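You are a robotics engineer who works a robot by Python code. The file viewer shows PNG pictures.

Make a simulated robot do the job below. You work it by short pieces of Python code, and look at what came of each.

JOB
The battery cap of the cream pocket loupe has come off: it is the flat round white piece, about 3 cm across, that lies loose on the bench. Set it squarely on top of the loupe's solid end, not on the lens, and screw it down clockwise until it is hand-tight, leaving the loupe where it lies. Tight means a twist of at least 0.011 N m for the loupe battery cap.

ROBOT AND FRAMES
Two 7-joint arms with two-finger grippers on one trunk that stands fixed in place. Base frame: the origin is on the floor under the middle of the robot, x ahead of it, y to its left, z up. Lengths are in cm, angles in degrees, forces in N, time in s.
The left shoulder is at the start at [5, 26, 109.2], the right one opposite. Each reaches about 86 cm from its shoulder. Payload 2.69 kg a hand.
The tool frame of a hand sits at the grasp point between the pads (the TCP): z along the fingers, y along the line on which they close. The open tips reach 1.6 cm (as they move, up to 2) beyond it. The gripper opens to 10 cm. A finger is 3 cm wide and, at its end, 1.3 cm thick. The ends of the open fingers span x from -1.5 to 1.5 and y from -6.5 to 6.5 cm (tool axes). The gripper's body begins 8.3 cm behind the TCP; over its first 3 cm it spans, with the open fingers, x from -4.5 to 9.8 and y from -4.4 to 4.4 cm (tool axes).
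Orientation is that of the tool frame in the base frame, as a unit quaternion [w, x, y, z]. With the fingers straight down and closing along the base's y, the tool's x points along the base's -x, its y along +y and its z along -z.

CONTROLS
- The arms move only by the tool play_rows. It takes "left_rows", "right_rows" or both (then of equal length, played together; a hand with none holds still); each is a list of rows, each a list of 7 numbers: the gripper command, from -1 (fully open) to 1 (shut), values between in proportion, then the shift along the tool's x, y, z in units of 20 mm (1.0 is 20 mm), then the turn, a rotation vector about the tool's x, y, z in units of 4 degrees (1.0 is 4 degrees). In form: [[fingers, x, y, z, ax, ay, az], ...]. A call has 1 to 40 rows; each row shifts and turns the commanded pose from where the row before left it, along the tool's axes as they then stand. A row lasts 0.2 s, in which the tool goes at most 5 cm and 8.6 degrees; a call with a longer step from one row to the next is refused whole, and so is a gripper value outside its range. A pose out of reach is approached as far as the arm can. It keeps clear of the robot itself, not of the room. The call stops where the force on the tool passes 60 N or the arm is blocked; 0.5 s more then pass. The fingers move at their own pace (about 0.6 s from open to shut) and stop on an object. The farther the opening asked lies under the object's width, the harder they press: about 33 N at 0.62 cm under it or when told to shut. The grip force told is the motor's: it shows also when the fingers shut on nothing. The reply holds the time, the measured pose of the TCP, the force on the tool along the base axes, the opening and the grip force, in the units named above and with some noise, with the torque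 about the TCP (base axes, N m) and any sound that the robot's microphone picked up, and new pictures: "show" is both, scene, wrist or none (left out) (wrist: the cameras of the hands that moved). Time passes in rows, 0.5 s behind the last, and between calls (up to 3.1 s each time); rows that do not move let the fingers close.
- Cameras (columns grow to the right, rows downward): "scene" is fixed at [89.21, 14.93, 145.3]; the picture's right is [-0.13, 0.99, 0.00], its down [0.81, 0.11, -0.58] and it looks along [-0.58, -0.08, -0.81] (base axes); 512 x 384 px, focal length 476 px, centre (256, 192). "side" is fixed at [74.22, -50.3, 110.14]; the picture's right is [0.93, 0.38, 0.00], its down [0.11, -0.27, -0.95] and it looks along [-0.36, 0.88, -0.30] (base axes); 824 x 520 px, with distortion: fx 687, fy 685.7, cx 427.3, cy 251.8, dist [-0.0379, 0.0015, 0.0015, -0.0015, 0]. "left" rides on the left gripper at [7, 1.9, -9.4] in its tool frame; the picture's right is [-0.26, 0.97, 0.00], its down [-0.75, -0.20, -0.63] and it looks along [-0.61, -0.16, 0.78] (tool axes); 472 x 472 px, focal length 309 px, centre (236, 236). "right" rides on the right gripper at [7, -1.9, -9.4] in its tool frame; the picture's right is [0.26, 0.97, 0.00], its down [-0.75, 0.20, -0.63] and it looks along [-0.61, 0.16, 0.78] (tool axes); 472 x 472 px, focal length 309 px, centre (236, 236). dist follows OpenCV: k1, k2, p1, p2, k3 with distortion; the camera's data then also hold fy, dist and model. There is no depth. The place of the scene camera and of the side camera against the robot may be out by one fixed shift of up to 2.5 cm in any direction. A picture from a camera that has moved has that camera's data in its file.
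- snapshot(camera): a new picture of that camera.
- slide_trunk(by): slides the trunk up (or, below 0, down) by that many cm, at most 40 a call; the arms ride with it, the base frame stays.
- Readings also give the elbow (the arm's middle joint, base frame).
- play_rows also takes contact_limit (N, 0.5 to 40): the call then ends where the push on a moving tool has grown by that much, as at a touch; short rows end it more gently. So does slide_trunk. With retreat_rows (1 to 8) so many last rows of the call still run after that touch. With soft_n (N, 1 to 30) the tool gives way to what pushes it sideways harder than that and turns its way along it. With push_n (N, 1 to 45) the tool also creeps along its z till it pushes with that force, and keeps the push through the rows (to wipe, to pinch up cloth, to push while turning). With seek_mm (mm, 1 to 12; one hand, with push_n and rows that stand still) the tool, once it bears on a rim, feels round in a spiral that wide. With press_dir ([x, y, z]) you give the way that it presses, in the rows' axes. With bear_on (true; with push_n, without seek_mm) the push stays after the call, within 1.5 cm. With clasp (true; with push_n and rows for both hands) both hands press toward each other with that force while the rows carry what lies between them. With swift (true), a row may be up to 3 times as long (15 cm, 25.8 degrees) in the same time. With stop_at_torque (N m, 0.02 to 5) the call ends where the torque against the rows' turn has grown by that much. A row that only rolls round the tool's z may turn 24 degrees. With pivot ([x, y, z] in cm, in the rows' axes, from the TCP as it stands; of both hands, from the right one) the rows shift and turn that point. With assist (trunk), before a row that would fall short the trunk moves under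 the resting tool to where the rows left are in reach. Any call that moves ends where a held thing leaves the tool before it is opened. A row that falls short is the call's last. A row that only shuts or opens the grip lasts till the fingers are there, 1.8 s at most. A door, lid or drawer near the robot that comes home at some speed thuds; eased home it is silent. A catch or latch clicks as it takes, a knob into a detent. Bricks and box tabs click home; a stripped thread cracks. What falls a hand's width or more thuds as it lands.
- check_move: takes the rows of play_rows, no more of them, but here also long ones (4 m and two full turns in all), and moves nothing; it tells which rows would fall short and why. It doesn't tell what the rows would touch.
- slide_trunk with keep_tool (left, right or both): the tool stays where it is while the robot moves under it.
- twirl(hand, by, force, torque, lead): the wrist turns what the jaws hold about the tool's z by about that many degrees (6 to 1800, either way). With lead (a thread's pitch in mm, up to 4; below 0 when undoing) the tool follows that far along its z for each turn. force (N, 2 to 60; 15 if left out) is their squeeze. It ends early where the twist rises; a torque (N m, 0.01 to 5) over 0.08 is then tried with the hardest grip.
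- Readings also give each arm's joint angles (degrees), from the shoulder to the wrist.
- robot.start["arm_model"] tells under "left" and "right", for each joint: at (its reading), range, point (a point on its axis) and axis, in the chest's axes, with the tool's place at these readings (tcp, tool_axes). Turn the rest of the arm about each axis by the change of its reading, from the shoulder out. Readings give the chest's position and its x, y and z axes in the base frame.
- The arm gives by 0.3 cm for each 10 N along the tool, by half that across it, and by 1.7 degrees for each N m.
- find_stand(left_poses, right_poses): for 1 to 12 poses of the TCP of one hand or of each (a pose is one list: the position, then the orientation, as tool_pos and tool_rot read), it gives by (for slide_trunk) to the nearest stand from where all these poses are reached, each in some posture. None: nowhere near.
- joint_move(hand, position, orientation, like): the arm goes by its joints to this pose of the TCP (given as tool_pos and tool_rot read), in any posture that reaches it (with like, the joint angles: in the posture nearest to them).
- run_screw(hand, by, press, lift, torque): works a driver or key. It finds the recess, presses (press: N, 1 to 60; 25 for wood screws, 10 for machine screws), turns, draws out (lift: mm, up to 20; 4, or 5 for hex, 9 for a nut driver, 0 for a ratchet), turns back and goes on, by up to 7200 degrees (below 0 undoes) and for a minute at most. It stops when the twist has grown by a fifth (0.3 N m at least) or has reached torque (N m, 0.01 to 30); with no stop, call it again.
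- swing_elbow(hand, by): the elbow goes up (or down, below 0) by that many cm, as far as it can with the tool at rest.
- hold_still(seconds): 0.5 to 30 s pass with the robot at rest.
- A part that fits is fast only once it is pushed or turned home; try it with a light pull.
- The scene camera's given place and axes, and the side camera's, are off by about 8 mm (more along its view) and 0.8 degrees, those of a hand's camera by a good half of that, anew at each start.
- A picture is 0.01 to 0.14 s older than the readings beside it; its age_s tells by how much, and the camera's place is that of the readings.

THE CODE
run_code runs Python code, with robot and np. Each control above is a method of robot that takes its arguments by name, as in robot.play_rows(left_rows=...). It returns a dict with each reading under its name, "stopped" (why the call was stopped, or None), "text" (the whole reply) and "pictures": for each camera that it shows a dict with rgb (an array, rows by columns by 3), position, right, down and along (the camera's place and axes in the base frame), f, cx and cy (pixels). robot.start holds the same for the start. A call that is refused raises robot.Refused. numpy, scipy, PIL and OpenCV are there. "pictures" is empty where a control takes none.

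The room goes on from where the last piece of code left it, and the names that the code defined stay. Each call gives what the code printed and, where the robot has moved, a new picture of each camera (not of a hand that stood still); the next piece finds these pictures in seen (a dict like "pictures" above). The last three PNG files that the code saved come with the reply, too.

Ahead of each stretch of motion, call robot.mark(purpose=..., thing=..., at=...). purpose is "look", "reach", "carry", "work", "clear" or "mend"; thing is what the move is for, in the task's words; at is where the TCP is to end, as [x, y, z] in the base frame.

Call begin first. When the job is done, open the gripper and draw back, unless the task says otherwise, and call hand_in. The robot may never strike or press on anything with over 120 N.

Request:
begin()

```text
The code runs in /workdir/runs/start0.
clock: 0.0
left_tool_pos: [49.46, 28.69, 93.05]
left_tool_rot: [0.0, 0.0, 1.0, 0.001]
left_force: [-0.7, 0.2, -0.4]
left_ft_torque: [0.02, 0.01, -0.01]
left_gripper_width: 10.0
left_finger_force: 0.0
left_joint angles: [67.9, 46.5, -52.3, 100.2, 77.9, -113.0, 46.2]
left_elbow: [27.49, 49.05, 101.3]
right_tool_pos: [43.09, -10.98, 98.6]
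right_tool_rot: [0.0, 0.0, 1.0, 0.0]
right_force: [0.5, -0.5, -0.2]
right_ft_torque: [0.02, 0.01, -0.02]
right_gripper_width: 10.01
right_finger_force: 0.0
right_joint angles: [84.2, 27.2, -65.7, 106.3, 91.0, -112.2, 78.1]
right_elbow: [35.03, -39.52, 106.88]
trunk travel left (down, up): [-15.0, 17.3]
chest position: [0.04, 0.04, 109.24]
chest axes: [[1.0, 0.0, 0.0], [0.0, 1.0, 0.0], [0.0, 0.0, 1.0]]
at 0 s; pictures: scene, right, left, side
```

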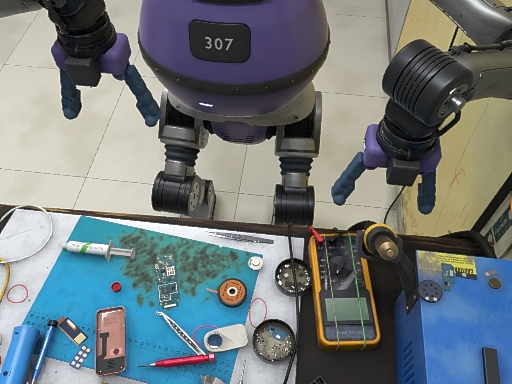

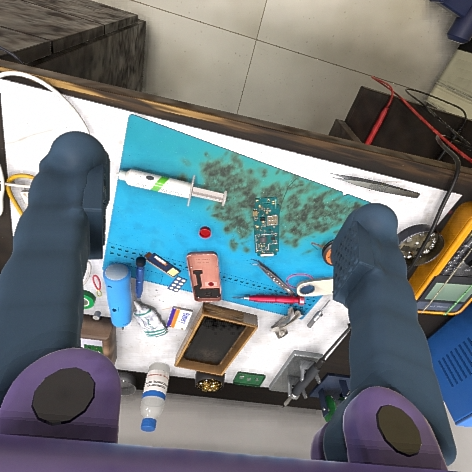

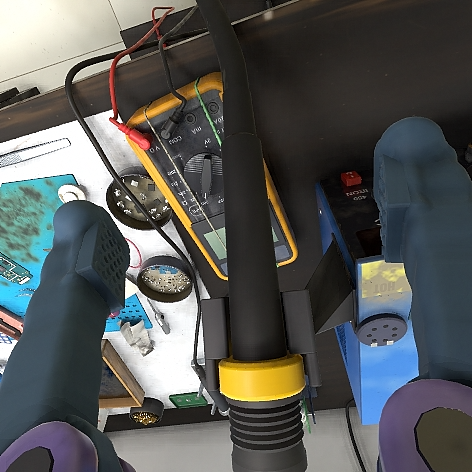

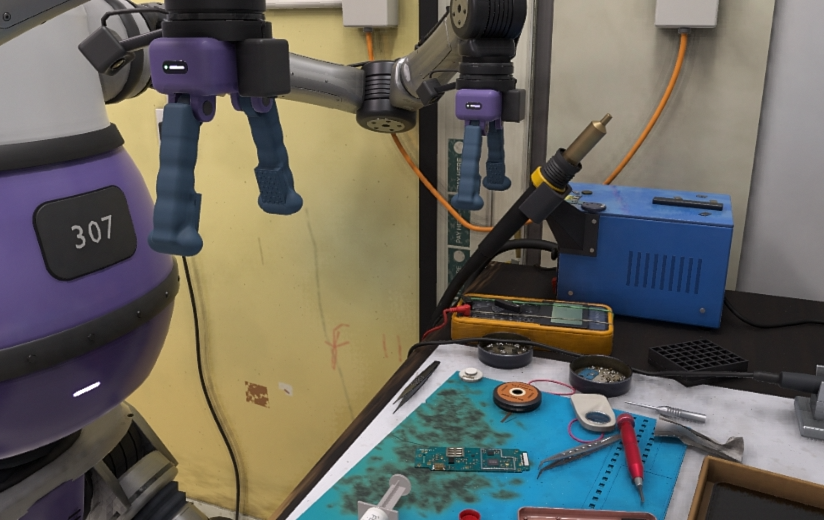

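```python
from PIL import Image
import cv2
S=robot.start
print(S.keys())
P=S['pictures']
for k,v in P.items():
    print(k,{a:(b if a!='rgb' else b.shape) for a,b in v.items()})
def crop(p,x0,y0,x1,y1,s,name):
    im=Image.fromarray(p['rgb'][y0:y1,x0:x1]).resize(((x1-x0)*s,(y1-y0)*s),Image.BICUBIC); im.save(name)
crop(P['scene'],180,230,310,384,7,'a.png')
crop(P['side'],440,330,680,470,5,'b.png')
crop(P['left'],0,130,200,400,4,'c.png')
print(S['arm_model'])
```

```text
dict_keys(['stopped', 'text', 'clock', 'left_tool_pos', 'left_tool_rot', 'left_force', 'left_ft_torque', 'left_gripper_width', 'left_finger_force', 'left_joint angles', 'left_elbow', 'right_tool_pos', 'right_tool_rot', 'right_force', 'right_ft_torque', 'right_gripper_width', 'right_finger_force', 'right_joint angles', 'right_elbow', 'trunk travel left (down, up)', 'chest position', 'chest axes', 'pictures', 'arm_model'])
scene {'position': array([ 89.21,  14.93, 145.3 ]), 'right': array([-0.1305,  0.9915,  0.    ]), 'down': array([ 0.806 ,  0.1061, -0.5823]), 'along': array([-0.5773, -0.076 , -0.813 ]), 'f': 475.5, 'cx': 256.0, 'cy': 192.0, 'age_s': 0.069, 'rgb': (384, 512, 3)}
right {'position': array([ 36.19, -12.77, 108.05]), 'right': array([-2.581e-01,  9.661e-01,  8.000e-04]), 'down': array([0.7514, 0.2002, 0.6287]), 'along': array([ 0.6073,  0.1629, -0.7776]), 'f': 309.1, 'cx': 236.0, 'cy': 236.0, 'age_s': 0.081, 'rgb': (472, 472, 3)}
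left {'position': array([ 42.31,  30.62, 102.47]), 'right': array([ 0.2578,  0.9662, -0.0011]), 'down': array([ 0.7501, -0.1994,  0.6306]), 'along': array([ 0.609 , -0.1634, -0.7761]), 'f': 309.1, 'cx': 236.0, 'cy': 236.0, 'age_s': 0.081, 'rgb': (472, 472, 3)}
side {'position': array([ 74.22, -50.3 , 110.14]), 'right': array([0.9251, 0.3797, 0.    ]), 'down': array([ 0.1127, -0.2745, -0.955 ]), 'along': array([-0.3626,  0.8835, -0.2967]), 'f': 687.0, 'cx': 427.3, 'cy': 251.8, 'fy': 685.7, 'dist': array([-0.0379,  0.0015,  0.0015, -0.0015,  0.    ]), 'model': 'radial', 'age_s': 0.095, 'rgb': (520, 824, 3)}
{'left': {'at': [67.94, 46.53, -52.32, 100.17, 77.95, -113.01, 46.2], 'range': [[-66.0, 170.0], [-23.0, 147.0], [-147.0, 147.0], [2.0, 144.0], [-164.0, 164.0], [-115.0, 115.0], [-172.0, 172.0]], 'point': [[5.0, 19.14, 0.0], [5.0, 26.0, 0.0], [11.31, 33.18, -2.56], [27.57, 48.86, -7.83], [35.62, 43.29, -4.21], [49.48, 28.84, 4.3], [49.48, 28.84, -1.2]], 'axis': [[0.0, -1.0, 0.0], [0.3756, 0.0, 0.9268], [-0.6376, -0.7257, 0.2584], [0.1139, -0.4206, -0.9001], [-0.6373, 0.6641, -0.3909], [-0.7216, -0.6923, 0.0002], [0.0002, 0.0002, 1.0]], 'slides': [False, False, False, False, False, False, False], 'tcp': [49.48, 28.84, -16.2], 'tool_axes': [[-1.0, -0.0002, 0.0002], [-0.0002, 1.0, -0.0002], [-0.0002, -0.0002, -1.0]]}, 'right': {'at': [84.17, 27.25, -65.69, 106.34, 91.04, -112.2, 78.15], 'range': [[-66.0, 170.0], [-23.0, 147.0], [-147.0, 147.0], [2.0, 144.0], [-164.0, 164.0], [-115.0, 115.0], [-172.0, 172.0]], 'point': [[5.0, -19.14, 0.0], [5.0, -26.0, 0.0], [13.76, -30.53, -0.89], [35.1, -39.49, -2.24], [39.0, -30.63, 1.66], [43.12, -10.91, 9.88], [43.12, -10.91, 4.38]], 'axis': [[0.0, -1.0, 0.0], [-0.1015, 0.0, -0.9948], [0.8845, -0.4578, -0.0903], [-0.095, -0.366, 0.9258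], [0.1896, 0.9063, 0.3778], [0.9788, -0.2047, -0.0001], [-0.0002, 0.0, -1.0]], 'slides': [False, False, False, False, False, False, False], 'tcp': [43.12, -10.91, -10.62], 'tool_axes': [[-1.0, -0.0007, 0.0002], [-0.0007, 1.0, 0.0], [-0.0002, 0.0, -1.0]]}}
at 0 s; pictures: a.png, b.png, c.png
```

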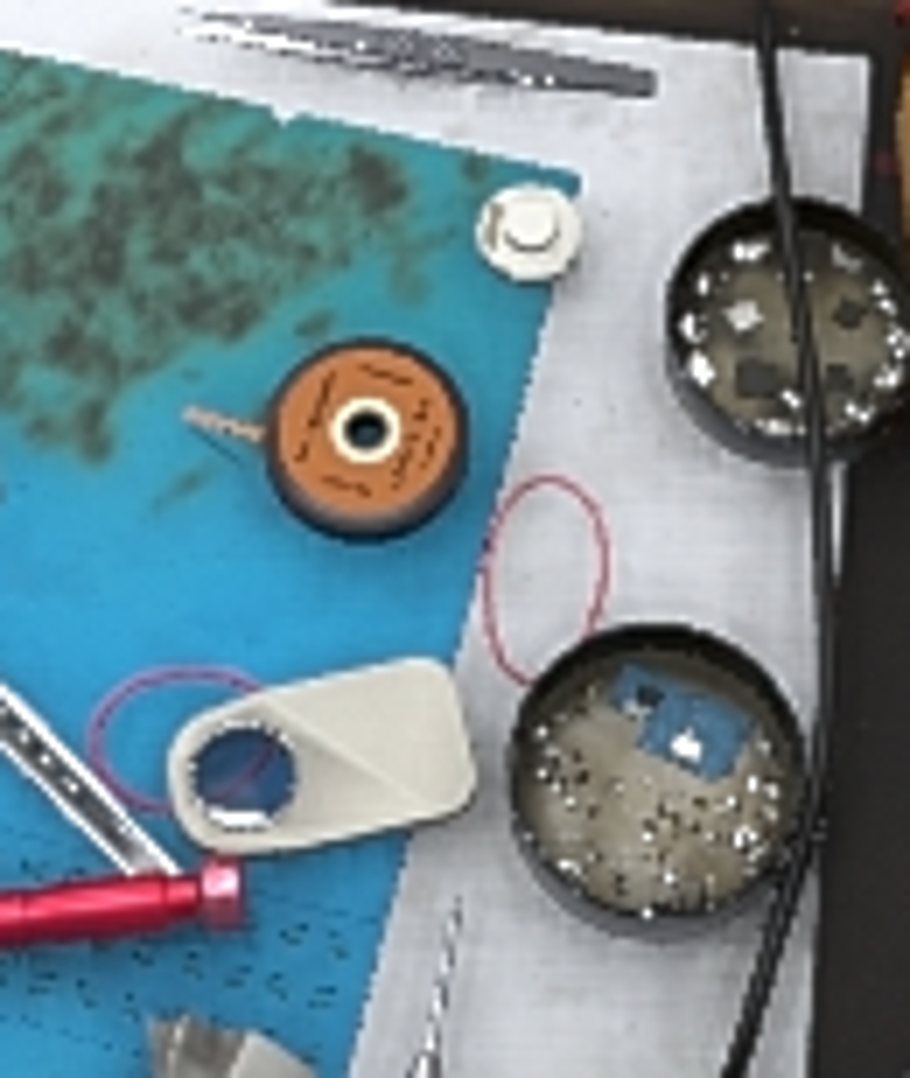

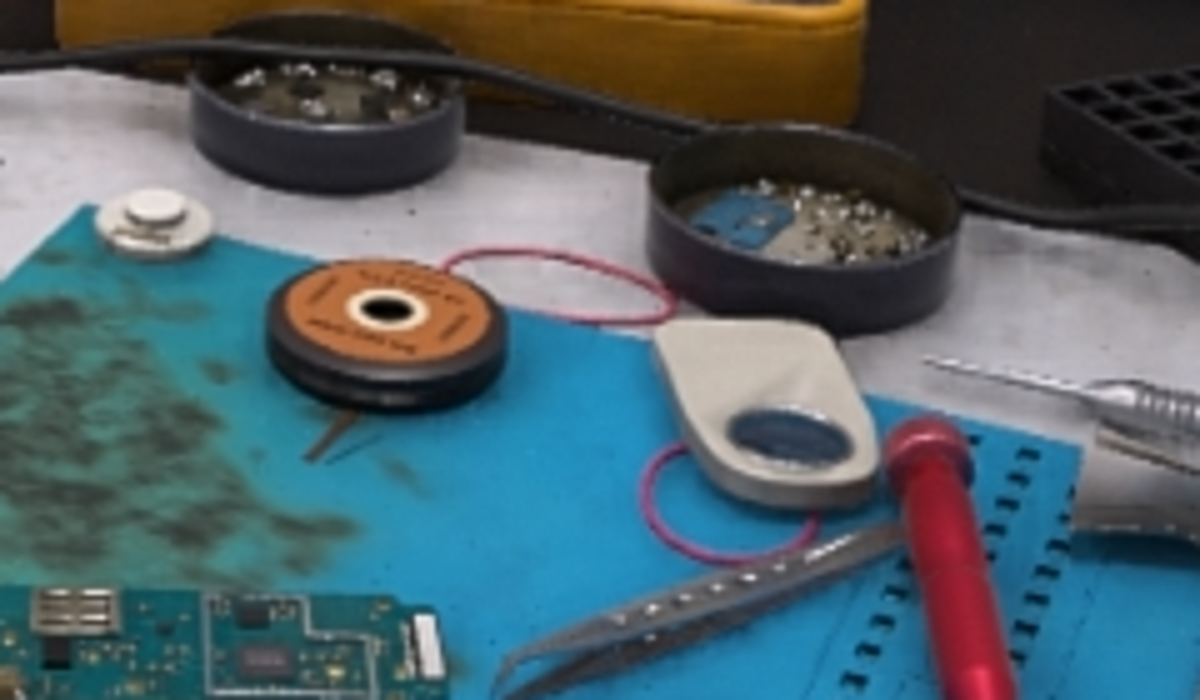

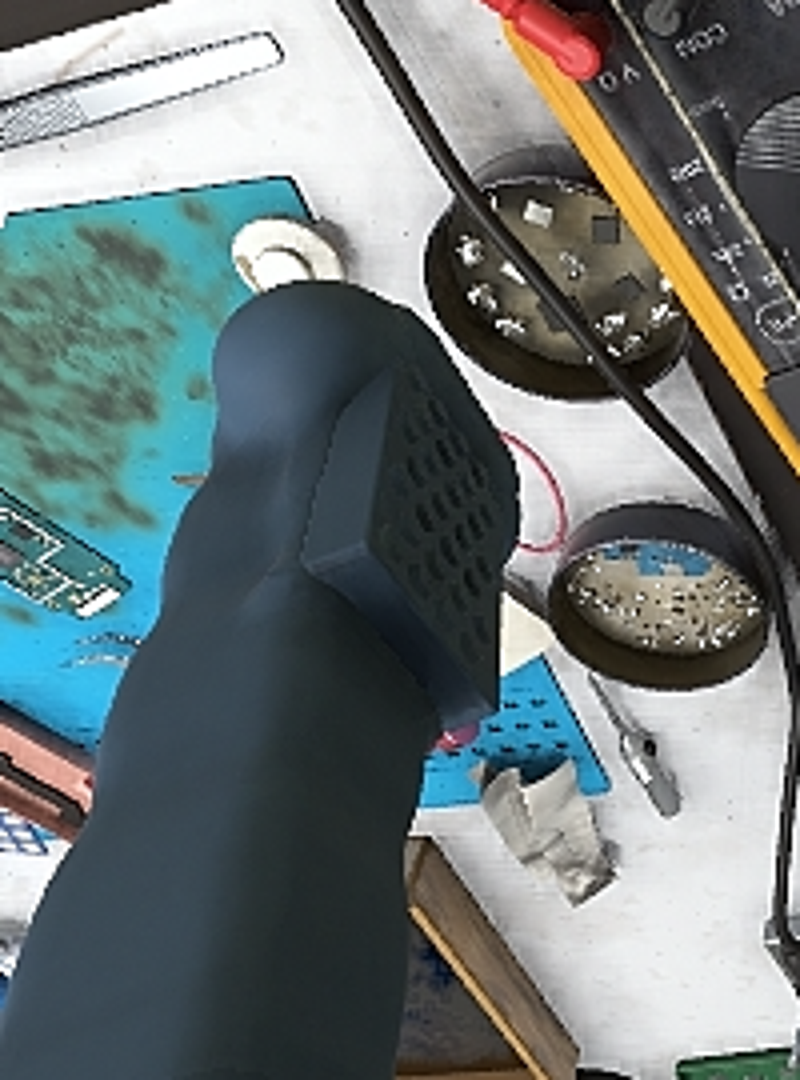

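```python
def ray(p,u,v):
    if 'dist' in p:
        K=np.array([[p['f'],0,p['cx']],[0,p['fy'],p['cy']],[0,0,1]])
        x,y=cv2.undistortPoints(np.array([[[u,v]]],float),K,np.array(p['dist']))[0,0]
    else:
        x=(u-p['cx'])/p['f']; y=(v-p['cy'])/p['f']
    d=np.array(p['along'])+x*np.array(p['right'])+y*np.array(p['down'])
    return np.array(p['position'],float),d/np.linalg.norm(d)
def tri(obs):
    A=np.zeros((3,3));b=np.zeros(3);rs=[]
    for p,u,v in obs:
        o,d=ray(p,u,v);M=np.eye(3)-np.outer(d,d);A+=M;b+=M@o;rs.append((o,M))
    X=np.linalg.solve(A,b)
    return X.round(2),[round(float(np.linalg.norm(M@(X-o))),2) for o,M in rs]
def onz(p,u,v,z):
    o,d=ray(p,u,v);return o+d*(z-o[2])/d[2]
def proj(p,X):
    d=np.array(X,float)-p['position'];x=d@p['right']/(d@p['along']);y=d@p['down']/(d@p['along'])
    if 'dist' in p:
        k1,k2,p1,p2,k3=p['dist'];r2=x*x+y*y;c=1+k1*r2+k2*r2*r2
        x,y=x*c+2*p1*x*y+p2*(r2+2*x*x),y*c+p1*(r2+2*y*y)+2*p2*x*y
        return np.array([p['cx']+p['f']*x,p['cy']+p['fy']*y])
    return np.array([p['cx']+p['f']*x,p['cy']+p['f']*y])
sc,sd,L0,R0=P['scene'],P['side'],P['left'],P['right']
A=lambda u,v:(sc,180+u/7,230+v/7)
B=lambda u,v:(sd,440+u/5,330+v/5)
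C=lambda u,v:(L0,u/4,130+v/4)
print('cap boss',tri([A(530,226),B(156,204)]),tri([A(530,226),B(156,204),C(277,270)]))
print('mat corner',tri([A(580,176),B(85,205)]),tri([A(580,176),B(85,205),C(292,178)]))
print('spool',tri([A(366,430),B(386,308)]))
print('lens',tri([A(245,775),B(790,436)]))
crop(R0,180,160,420,350,5,'a.png')
crop(sd,550,375,640,445,12,'b.png')
crop(sd,450,358,495,392,20,'c.png')
```

```text
cap boss (array([54.41, 10.32, 77.45]), [0.21, 0.21]) (array([54.01, 10.6 , 76.92]), [0.45, 0.42, 0.42])
mat corner (array([52.54, 11.24, 76.62]), [0.22, 0.22]) (array([52.15, 11.64, 76.03]), [0.51, 0.41, 0.42])
spool (array([59.98,  7.46, 77.71]), [0.14, 0.14])
lens (array([67.78,  6.18, 77.43]), [0.02, 0.02])
at 0 s; pictures: a.png, b.png, c.png
```

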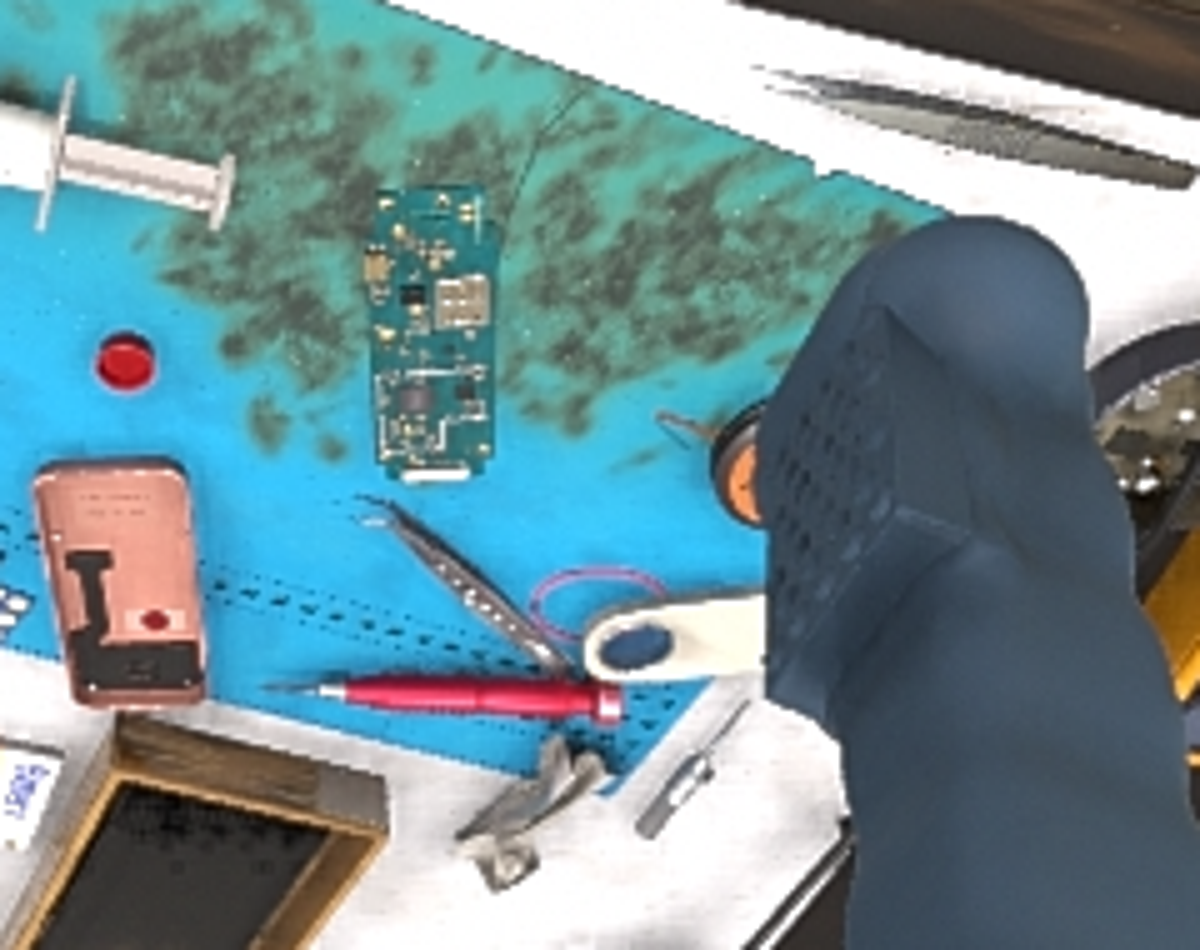

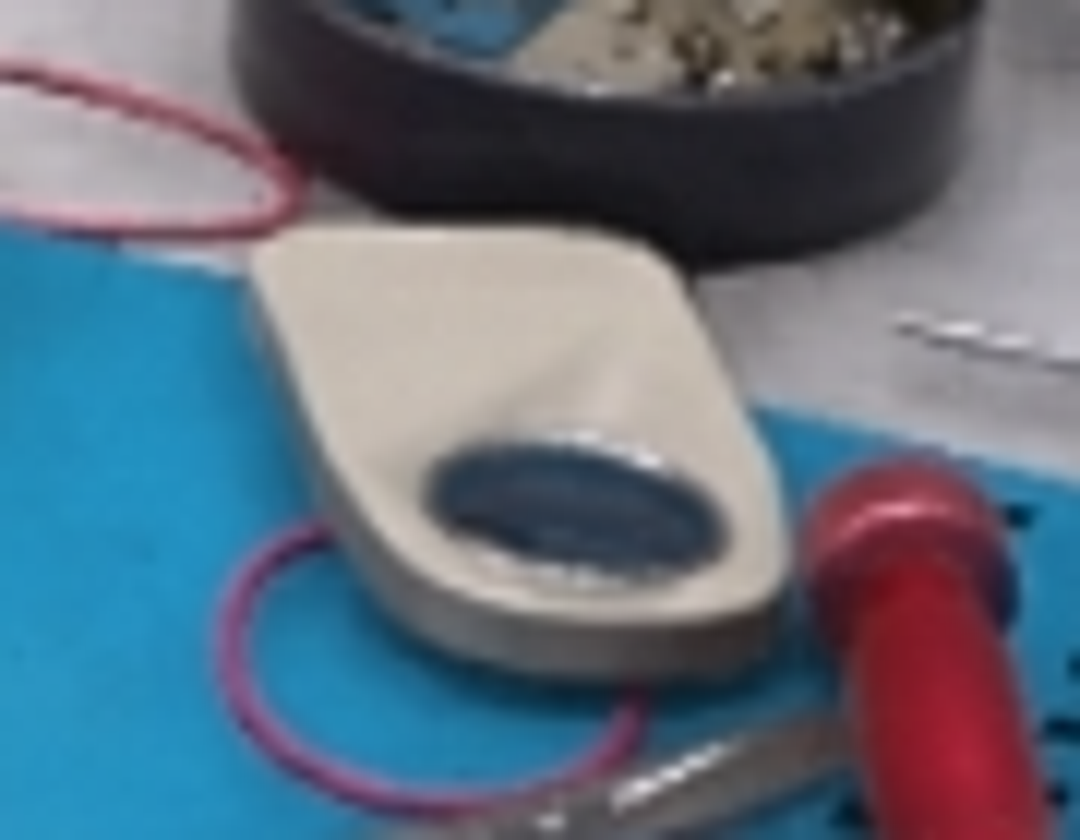

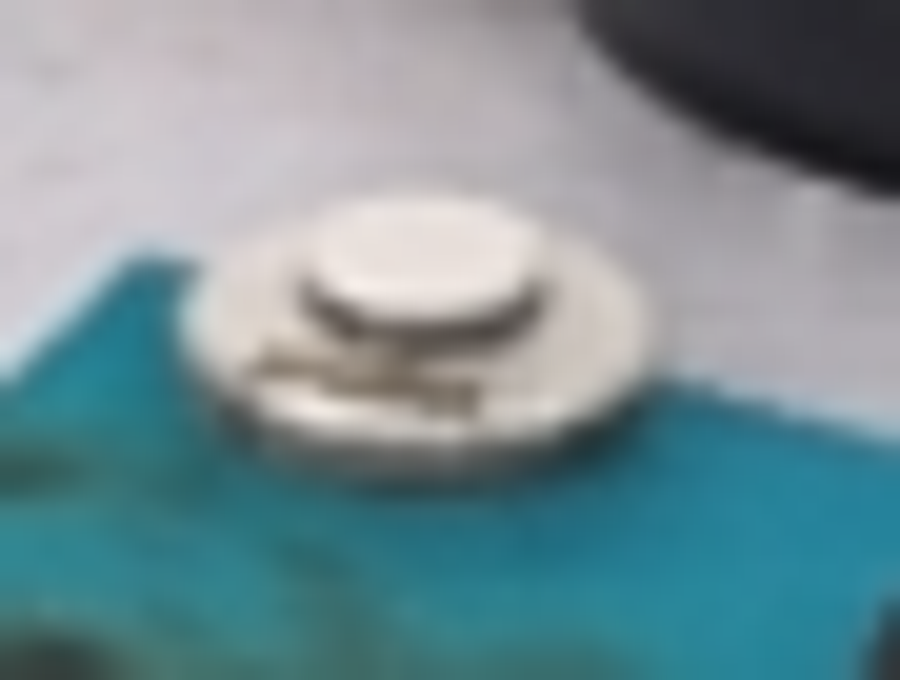

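```python
from scipy.spatial.transform import Rotation as Rot
def q2R(q): return Rot.from_quat([q[1],q[2],q[3],q[0]]).as_matrix()
def R2q(R):
    q=Rot.from_matrix(R).as_quat(); return [q[3],q[0],q[1],q[2]]
RD=np.diag([-1.,1,-1])
def Ryaw(a): return Rot.from_euler('z',a,degrees=True).as_matrix()@RD
print('nozzle',tri([(sc,390,251),(sd,607,118)]))
print('yellow ring',tri([(sc,380,240),(sd,546,181),(L0,262,375)]))
print('tin2 centre',tri([A(660,770),B(805,195)]))
print('tin1 centre',tri([A(800,315),B(328,68)]))
print('loupe c1',tri([A(435,660),B(660,322)]))
print('loupe c2',tri([A(470,795),B(822,326)]))
print('hose',[onz(L0,243,y,z).round(1) for y,z in ((300,88),(200,85),(100,80))])
for x in (66,67,68,69):
    for yaw in (0,90):
        r=robot.find_stand(left_poses=[[x,10.3,79.3]+R2q(Ryaw(yaw)),[54,10.5,78]+R2q(Ryaw(yaw))])
        print(x,yaw,r.get('text') if isinstance(r,dict) else r)
crop(sd,430,90,700,380,4,'a.png')
crop(sd,130,80,320,270,6,'b.png')
```

```text
nozzle (array([ 64.  ,  25.5 , 102.11]), [0.11, 0.11])
yellow ring (array([57.78, 27.03, 94.34]), [0.84, 0.51, 0.84])
tin2 centre (array([66.74, 14.6 , 78.09]), [0.06, 0.06])
tin1 centre (array([56.2 , 16.57, 78.17]), [0.17, 0.17])
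loupe c1 (array([64.79,  9.67, 77.31]), [0.06, 0.06])
loupe c2 (array([67.61, 10.8 , 77.29]), [0.05, 0.05])
hose [array([59.6, 26.5, 88. ]), array([53.2, 28.2, 85. ]), array([48.4, 29.5, 80. ])]
66 0 by: None
66 90 by: None
67 0 by: None
67 90 by: None
68 0 by: None
68 90 by: None
69 0 by: None
69 90 by: None
at 0 s; pictures: scene, side, a.png, b.png
```

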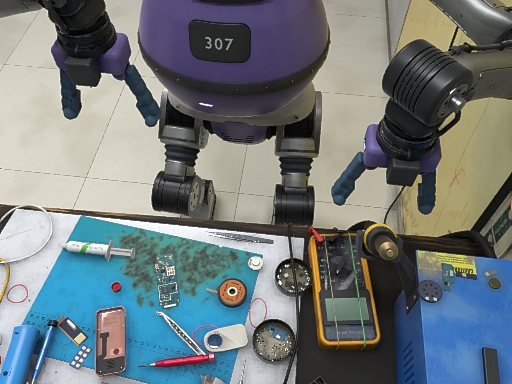

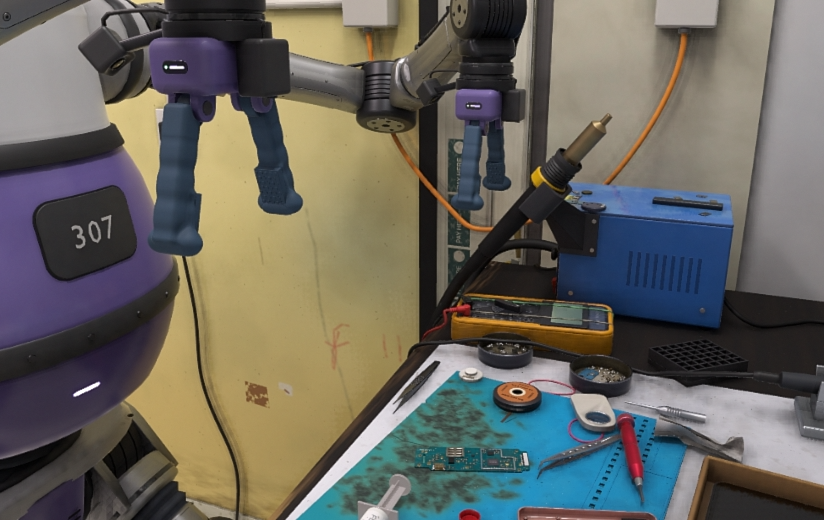

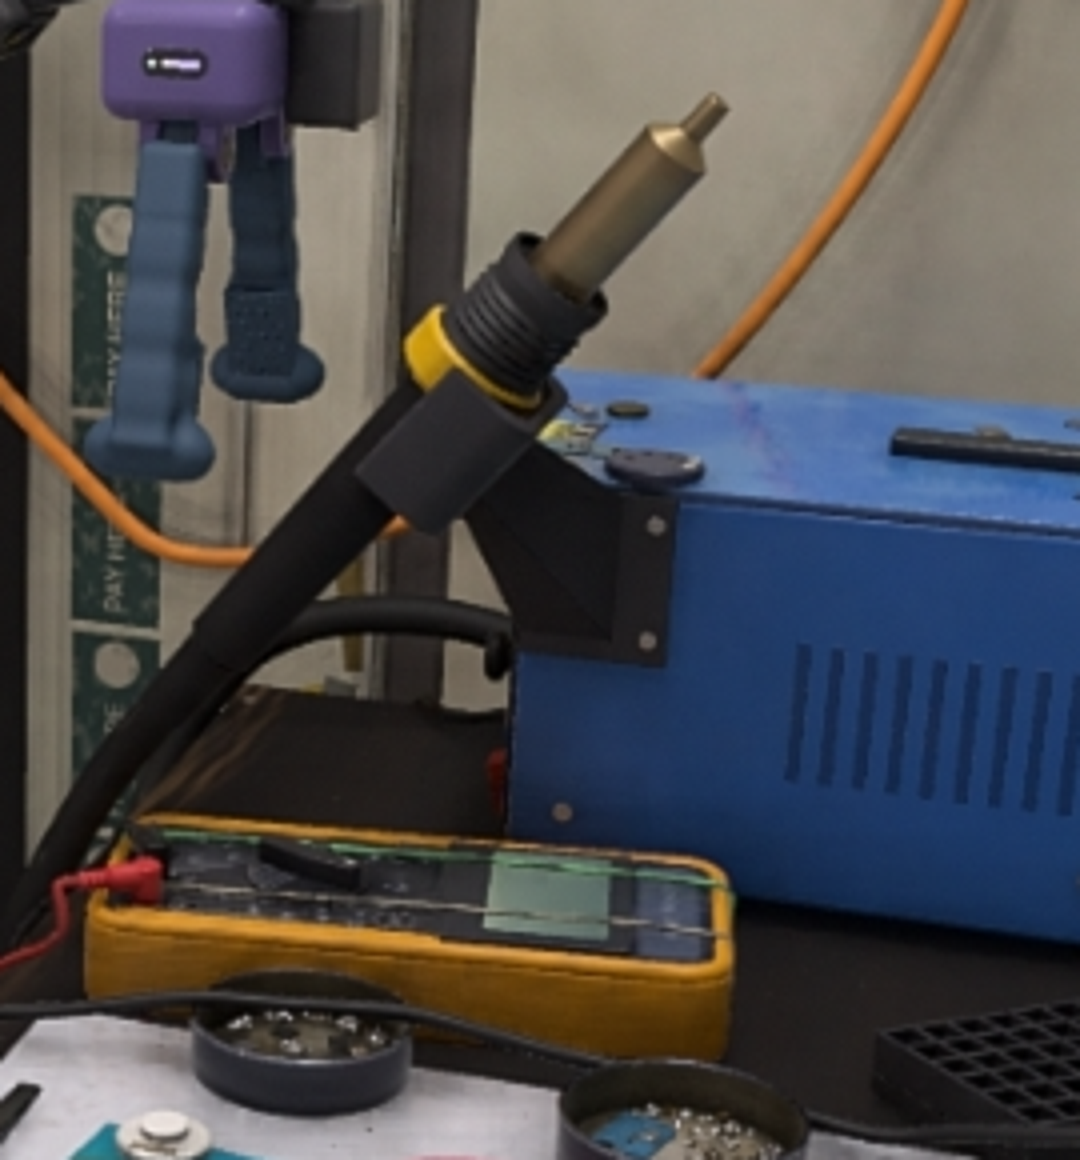

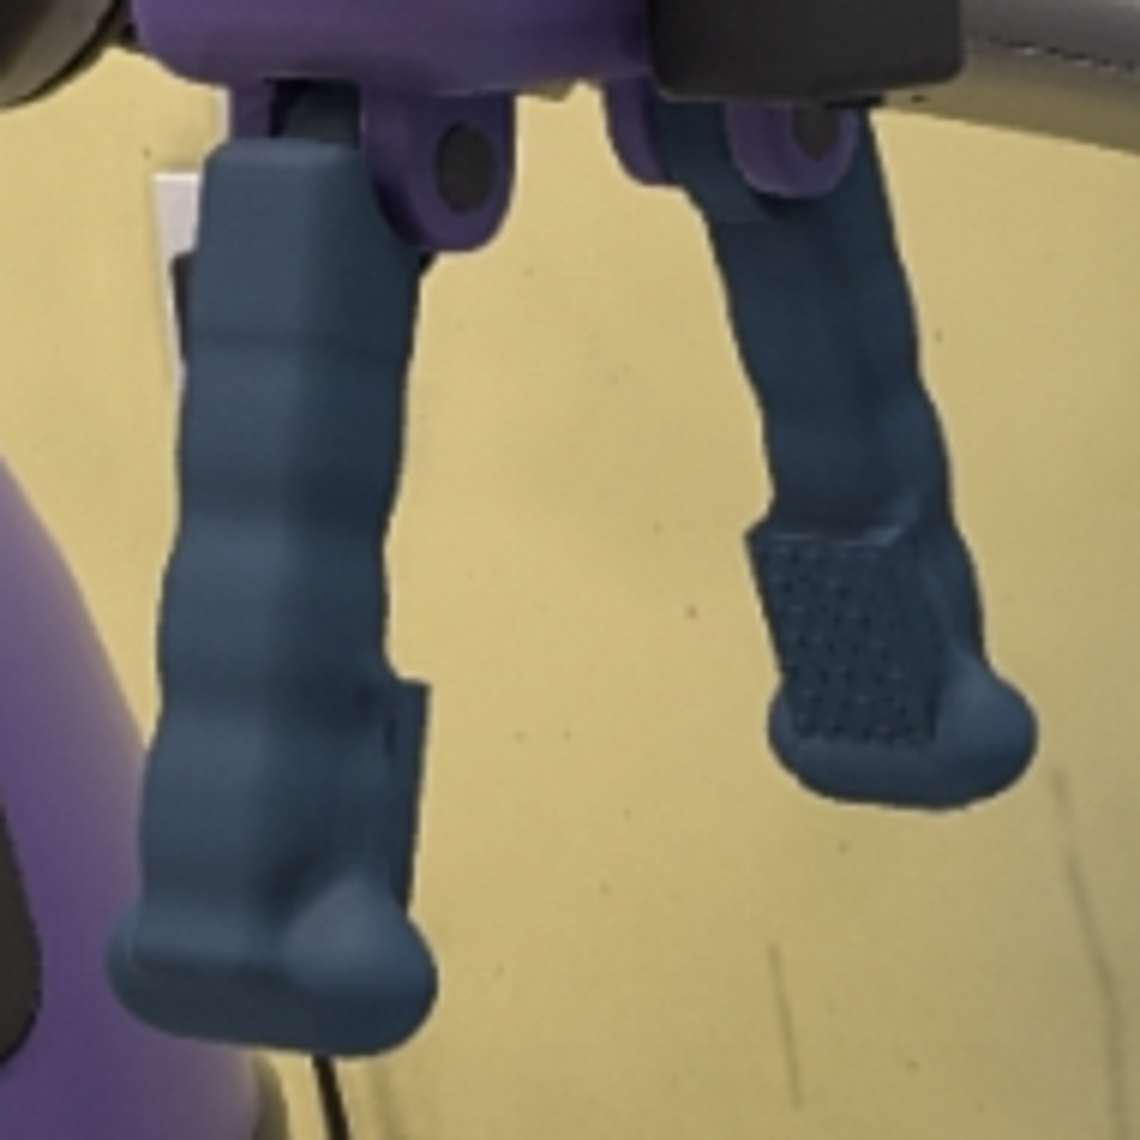

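```python
for x in (60,62,63,64,65,65.5):
    r=robot.find_stand(left_poses=[[x,10.3,79.3]+R2q(Ryaw(0))])
    print(x,r.get('text'))
for tilt in (2,4,6,10):
    R=Rot.from_euler('y',-tilt,degrees=True).as_matrix()@RD
    r=robot.find_stand(left_poses=[[66.5,10.3,79.3]+R2q(R)])
    print('tilt',tilt,R[:,2].round(2),r.get('text'))
crop(sc,0,190,280,384,4,'a.png')
crop(R0,90,90,430,400,3,'b.png')
crop(sd,280,330,824,520,2,'c.png')
```

```text
60 by: -10.0
62 by: -10.0
63 by: -10.0
64 by: -10.0
65 by: None
65.5 by: None
tilt 2 [ 0.03  0.   -1.  ] by: None
tilt 4 [ 0.07  0.   -1.  ] by: None
tilt 6 [ 0.1   0.   -0.99] by: -10.0
tilt 10 [ 0.17  0.   -0.98] by: -10.0
at 0 s; pictures: scene, side, a.png, b.png, c.png
```

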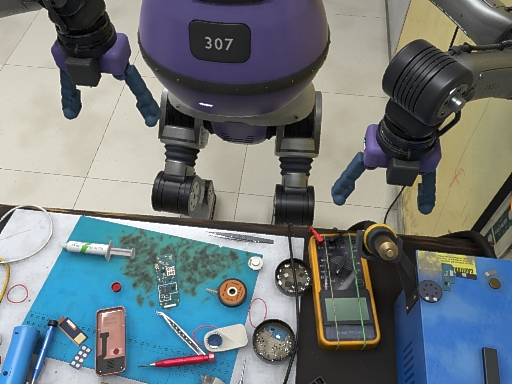

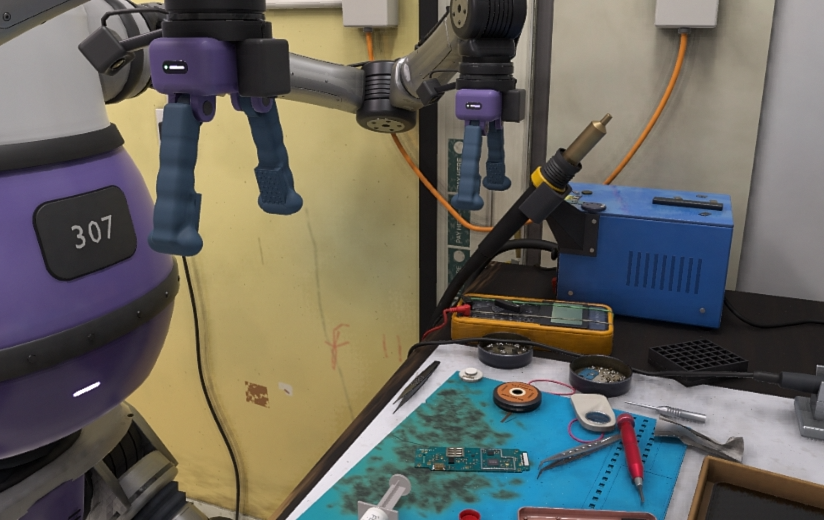

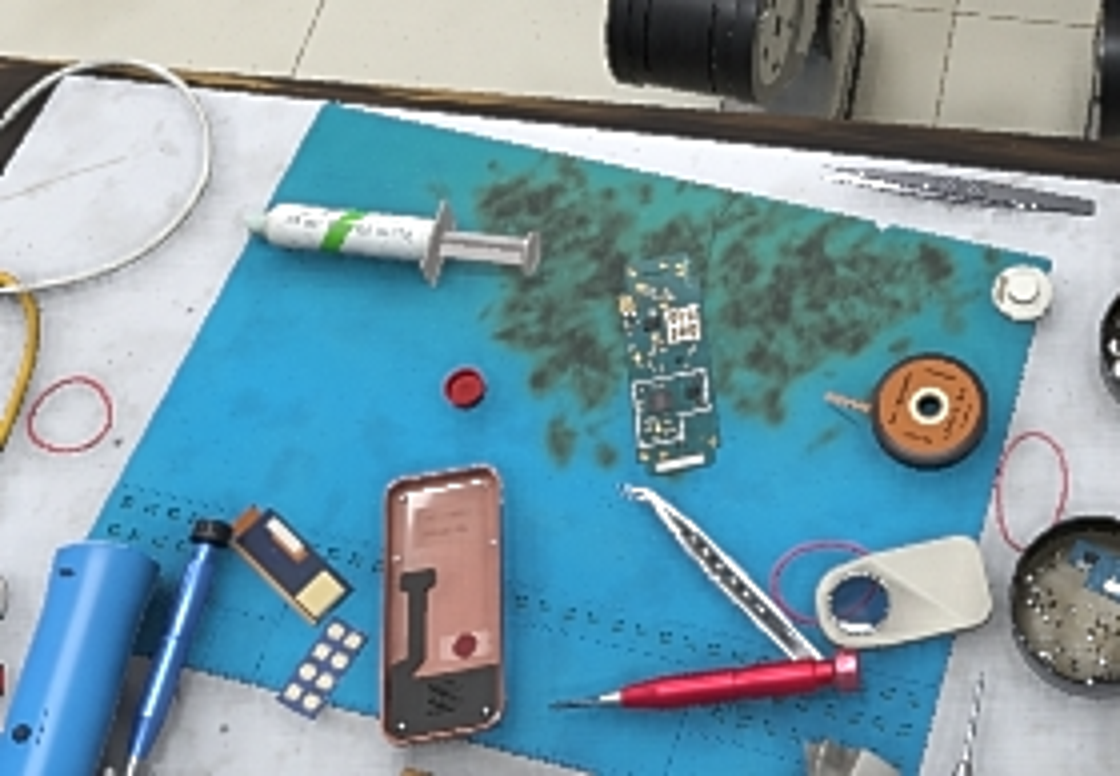

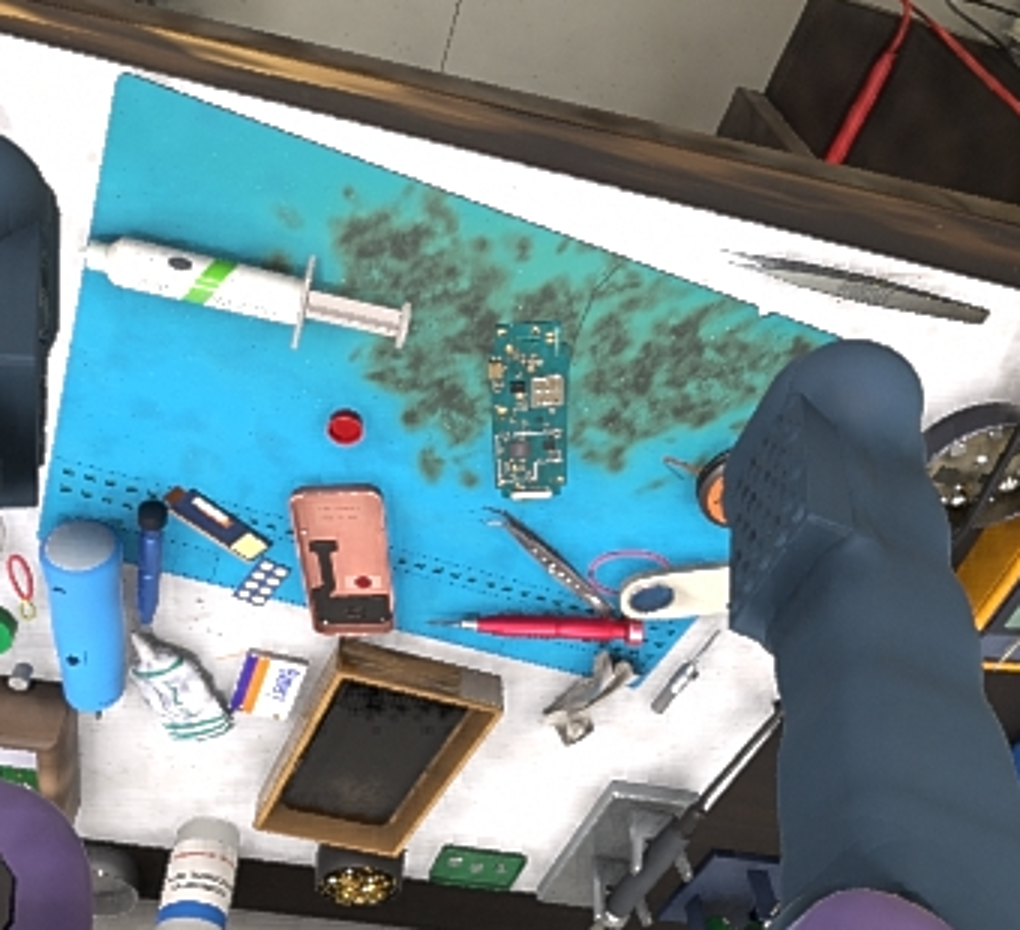

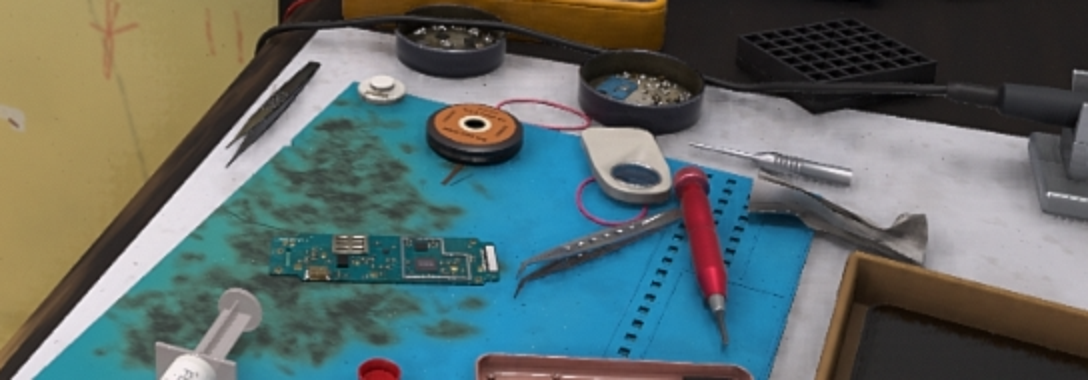

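```python
from scipy.optimize import least_squares
a4=lambda u,v:('scene',u/4,190+v/4)
a7=lambda u,v:('scene',180+u/7,230+v/7)
b3=lambda u,v:('right',90+u/3,90+v/3)
c2=lambda u,v:('side',280+u/2,330+v/2)
s5=lambda u,v:('side',440+u/5,330+v/5)
l4=lambda u,v:('left',u/4,130+v/4)
F={
'matNL':[a4(333,102),b3(121,72)],
'matNR':[a7(581,175),s5(85,204),l4(292,177)],
'red':[a4(464,386),b3(345,428),c2(380,369)],
'notch':[a4(885,229),b3(767,315),c2(286,146)],
'sim':[a4(682,323),b3(547,391),c2(350,244)],
'lens':[a7(245,775),s5(790,436),('right',180+635/5,160+647/5)],
'matFR':[b3(635,687),c2(812,228),l4(609,790)],
'tweez':[a7(655,84),b3(987,316),c2(314,63),l4(281,48)],
'sdtip':[a4(553,705),b3(428,624),c2(725,347)],
'probe':[a7(458,900),s5(922,360),b3(718,632),l4(590,675)],
'wick':[a7(185,412),s5(308,458),b3(665,460),l4(175,478)],
'conn':[a4(680,463),b3(531,495),c2(490,258),l4(98,600)],
'boss':[a7(530,226),s5(156,204),l4(279,270)],
'spool':[a7(366,430),s5(386,308)],
'c1':[a7(435,660),s5(660,322)],
'c2':[a7(470,795),s5(822,326)],
'tin2':[a7(660,770),s5(805,195)],
'reddot':[a4(464,644),b3(363,582)],
}
known={'RfA':([43.09,-10.98-5.8,98.6-1.0],[('side',130+275/6,80+975/6),('scene',71,111)]),
       'RfB':([43.09,-10.98+5.8,98.6-1.0],[('side',130+903/6,80+740/6),('scene',151,119)]),
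       'LfA':([49.46,28.69-5.8,93.05-1.0],[('side',430+150/4,90+450/4),('scene',340,196)]),
       'LfB':([49.46,28.69+5.8,93.05-1.0],[('side',430+268/4,90+373/4),('scene',426,205)])}
def adj(p,d):
    q=dict(p);Rr=Rot.from_rotvec(np.radians(d[3:6])).as_matrix()
    q['position']=np.array(p['position'])+d[:3]
    for k in('right','down','along'):q[k]=Rr@np.array(p[k])
    return q
names=list(F);cams=['scene','side','left','right']
X0=np.array([tri([(P[c],u,v) for c,u,v in F[n]])[0] for n in names])
def res(x):
    sh=x[:3];D=x[3:27].reshape(4,6);X=x[27:].reshape(-1,3)
    cs={c:adj(P[c],D[i]+(np.r_[sh,0,0,0] if i<2 else 0)) for i,c in enumerate(cams)}
    r=[sh/1.3,(D[:2]/0.5).ravel(),(D[2:]/0.28).ravel()]
    for n,Xn in zip(names,X):
        for c,u,v in F[n]: r.append((proj(cs[c],Xn)-[u,v])/0.7)
    for n,(Xn,ob) in known.items():
        for c,u,v in ob: r.append((proj(cs[c],Xn)-[u,v])/2.0)
    return np.concatenate(r)
s=least_squares(res,np.r_[np.zeros(27),X0.ravel()],loss='soft_l1')
x=s.x;print(s.cost,x[:3].round(2));print(x[3:27].reshape(4,6).round(2))
cov=np.linalg.inv(s.jac.T@s.jac);sdv=np.sqrt(np.diag(cov))[27:].reshape(-1,3)
for n,Xn,e in zip(names,x[27:].reshape(-1,3),sdv):print(n,Xn.round(2),e.round(2))
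print(res(x)[-16:].round(1))
```

```text
45.73442573799062 [-0.64  1.17  0.72]
[[ 0.47  0.09  0.84 -0.16 -0.17 -0.16]
 [-0.84  0.04 -0.45 -0.09 -1.08 -0.48]
 [ 0.66 -0.3  -0.4  -0.06  0.25  0.14]
 [-0.    0.34  0.08  0.11 -0.04  0.17]]
matNL [ 48.39 -19.83  76.82] [0.21 0.23 0.33]
matNR [52.04 12.41 76.58] [0.18 0.18 0.2 ]
red [60.86 -9.76 77.53] [0.2  0.19 0.23]
notch [51.29  5.2  76.46] [0.21 0.18 0.21]
sim [56.97 -2.05 76.97] [0.19 0.17 0.21]
lens [67.38  7.11 77.61] [0.21 0.19 0.26]
matFR [75.18  9.59 76.07] [0.28 0.22 0.55]
tweez [49.29 13.85 76.44] [0.18 0.18 0.2 ]
sdtip [72.3  -3.14 77.18] [0.24 0.2  0.26]
probe [69.25 11.86 77.08] [0.22 0.2  0.25]
wick [59.21  4.27 76.84] [0.19 0.17 0.21]
conn [62.67 -0.8  77.  ] [0.2  0.17 0.22]
boss [53.84 11.37 77.44] [0.19 0.18 0.2 ]
spool [59.53  8.46 77.82] [0.19 0.19 0.22]
c1 [64.39 10.7  77.44] [0.2  0.2  0.25]
c2 [67.28 11.85 77.42] [0.22 0.21 0.26]
tin2 [66.36 15.73 78.17] [0.21 0.21 0.26]
reddot [70.47 -6.99 76.9 ] [0.24 0.21 0.28]
[ 0.4  0.2  0.7 -0.5 -0.1 -0.1 -0.4 -0.9  1.4  0.5  0.2 -0.2  1.   0.5
 -0.8 -0.4]
at 0 s; pictures: none, as the robot has not moved
```

```python
AM=S['arm_model']
def fk(hand,q):
    m=AM[hand];T=np.eye(4);pts=[]
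    for a0,a,p,ax in zip(m['at'],q,m['point'],m['axis']):
        p=np.array(p);ax=np.array(ax);ax=ax/np.linalg.norm(ax)
        pts.append(T[:3,:3]@p+T[:3,3])
        Rr=Rot.from_rotvec(ax*np.radians(a-a0)).as_matrix();M=np.eye(4);M[:3,:3]=Rr;M[:3,3]=p-Rr@p
        T=T@M
    return T[:3,:3]@np.array(m['tcp'])+T[:3,3],T[:3,:3]@np.array(m['tool_axes']).T,np.array(pts)
q0=np.array(AM['left']['at'])
for e in (2,10,20,25,30,35,40,50):
    q=q0.copy();q[3]=e;_,_,pts=fk('left',q);print(e,np.linalg.norm(pts[5]-pts[1]).round(2))
def rows_to(p0,R0_,p1,R1_,n,g):
    rows=[];Rc=R0_.copy();rv=Rot.from_matrix(R0_.T@R1_).as_rotvec()/n;d=(np.array(p1)-np.array(p0))/n
    for i in range(n):
        rows.append([g]+list(Rc.T@d/2)+list(np.degrees(rv)/4));Rc=Rc@Rot.from_rotvec(rv).as_matrix()
    return rows
pl=np.array(S['left_tool_pos']);Rl=q2R(S['left_tool_rot'])
for tgt in ([66.3,9.9,88.7],[65.5,9.9,88.7],[65,9.9,88.7],[67,9.9,88.7],[66.3,9.9,79.5]):
    r=robot.check_move(left_rows=rows_to(pl,Rl,tgt,RD,20,-1))
    print(tgt,r['text'])
```

```text
2 65.06
10 65.11
20 64.71
25 64.33
30 63.82
35 63.2
40 62.45
50 60.6
[66.3, 9.9, 88.7] every row is in reach
[65.5, 9.9, 88.7] every row is in reach
[65, 9.9, 88.7] every row is in reach
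[67, 9.9, 88.7] every row is in reach
[66.3, 9.9, 79.5] every row is in reach
at 0 s; pictures: scene, side
```

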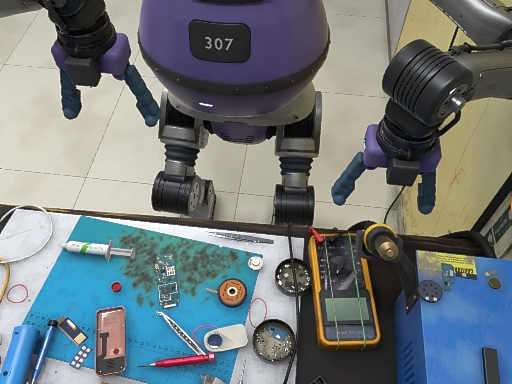

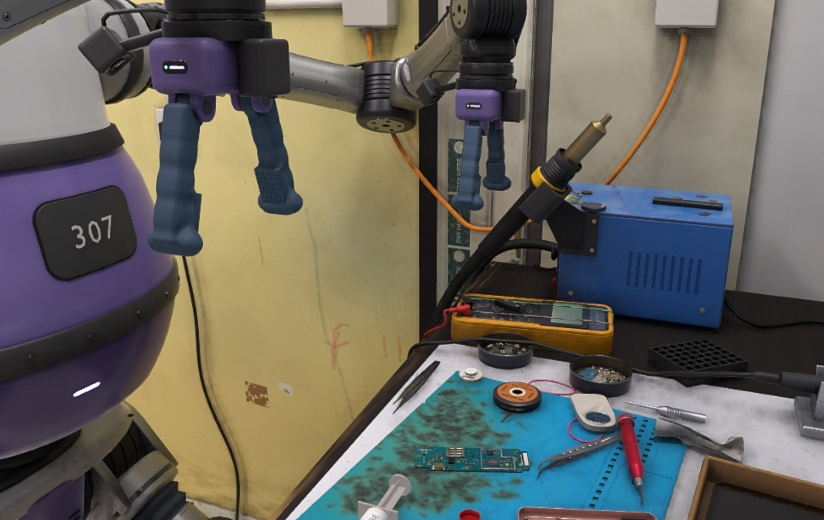

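```python
def path_rows(p0,R0_,pts,Rs,gs):
    rows=[];pc=np.array(p0,float);Rc=R0_
    for p,R,g in zip(pts,Rs,gs):
        rows.append([float(g)]+list(Rc.T@(np.array(p)-pc)/2)+list(np.degrees(Rot.from_matrix(Rc.T@R).as_rotvec())/4))
        pc=np.array(p,float);Rc=R
    return rows
def ease(n):
    t=np.arange(1,n+1)/n; return 0.5*t+0.5*(3*t*t-2*t**3)
def gw(w): return 1-2*w/10
def brief(r):
    print(r['text'])
cmd_p=pl.copy();cmd_R=Rl.copy()
e=ease(10)
p1=np.array([52.8,13.0,93.0]);pm=np.array([48.8,18,93.6])
pts=[(1-t)**2*cmd_p+2*t*(1-t)*pm+t*t*p1 for t in e]
yaws=[55*max(0,(i+1-2)/8) for i in range(10)]
rows=path_rows(cmd_p,cmd_R,pts,[Ryaw(a) for a in yaws],[gw(10-5.2*min(1,(i+1)/4)) for i in range(10)])
print(robot.check_move(left_rows=rows)['text'])
robot.mark(purpose='reach',thing='loupe battery cap',at=[53.85,11.35,78.6])
r=robot.play_rows(left_rows=rows,show='wrist');brief(r)
cmd_p=p1;cmd_R=Ryaw(55)
V=[(r,r['pictures']['left'])]
```

```text
every row is in reach
clock: 2.5
left_tool_pos: [52.82, 13.09, 92.97]
left_tool_rot: [-0.002, -0.463, 0.887, 0.0]
left_force: [0.6, 1.4, 0.9]
left_ft_torque: [0.0, -0.04, -0.04]
left_gripper_width: 4.77
left_finger_force: 0.0
left_joint angles: [84.7, 26.5, -74.2, 87.3, 84.7, -103.0, 114.5]
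left_elbow: [35.23, 38.93, 106.55]
right_tool_pos: [43.09, -10.98, 98.6]
right_tool_rot: [0.0, 0.0, 1.0, 0.0]
right_force: [-0.8, 0.5, 0.5]
right_ft_torque: [-0.01, 0.01, 0.0]
right_gripper_width: 10.01
right_finger_force: 0.0
right_joint angles: [84.7, 27.1, -65.4, 106.0, 91.6, -112.7, 78.2]
right_elbow: [35.04, -39.36, 107.0]
left joints allow a turn about the tool's z of: [280.0, -60.0]
trunk travel left (down, up): [-15.0, 17.3]
chest position: [-0.04, 0.03, 108.73]
chest axes: [[1.0, 0.0, 0.0], [0.0, 1.0, 0.0001], [0.0, -0.0001, 1.0]]
at 2 s; pictures: scene, left, side
```

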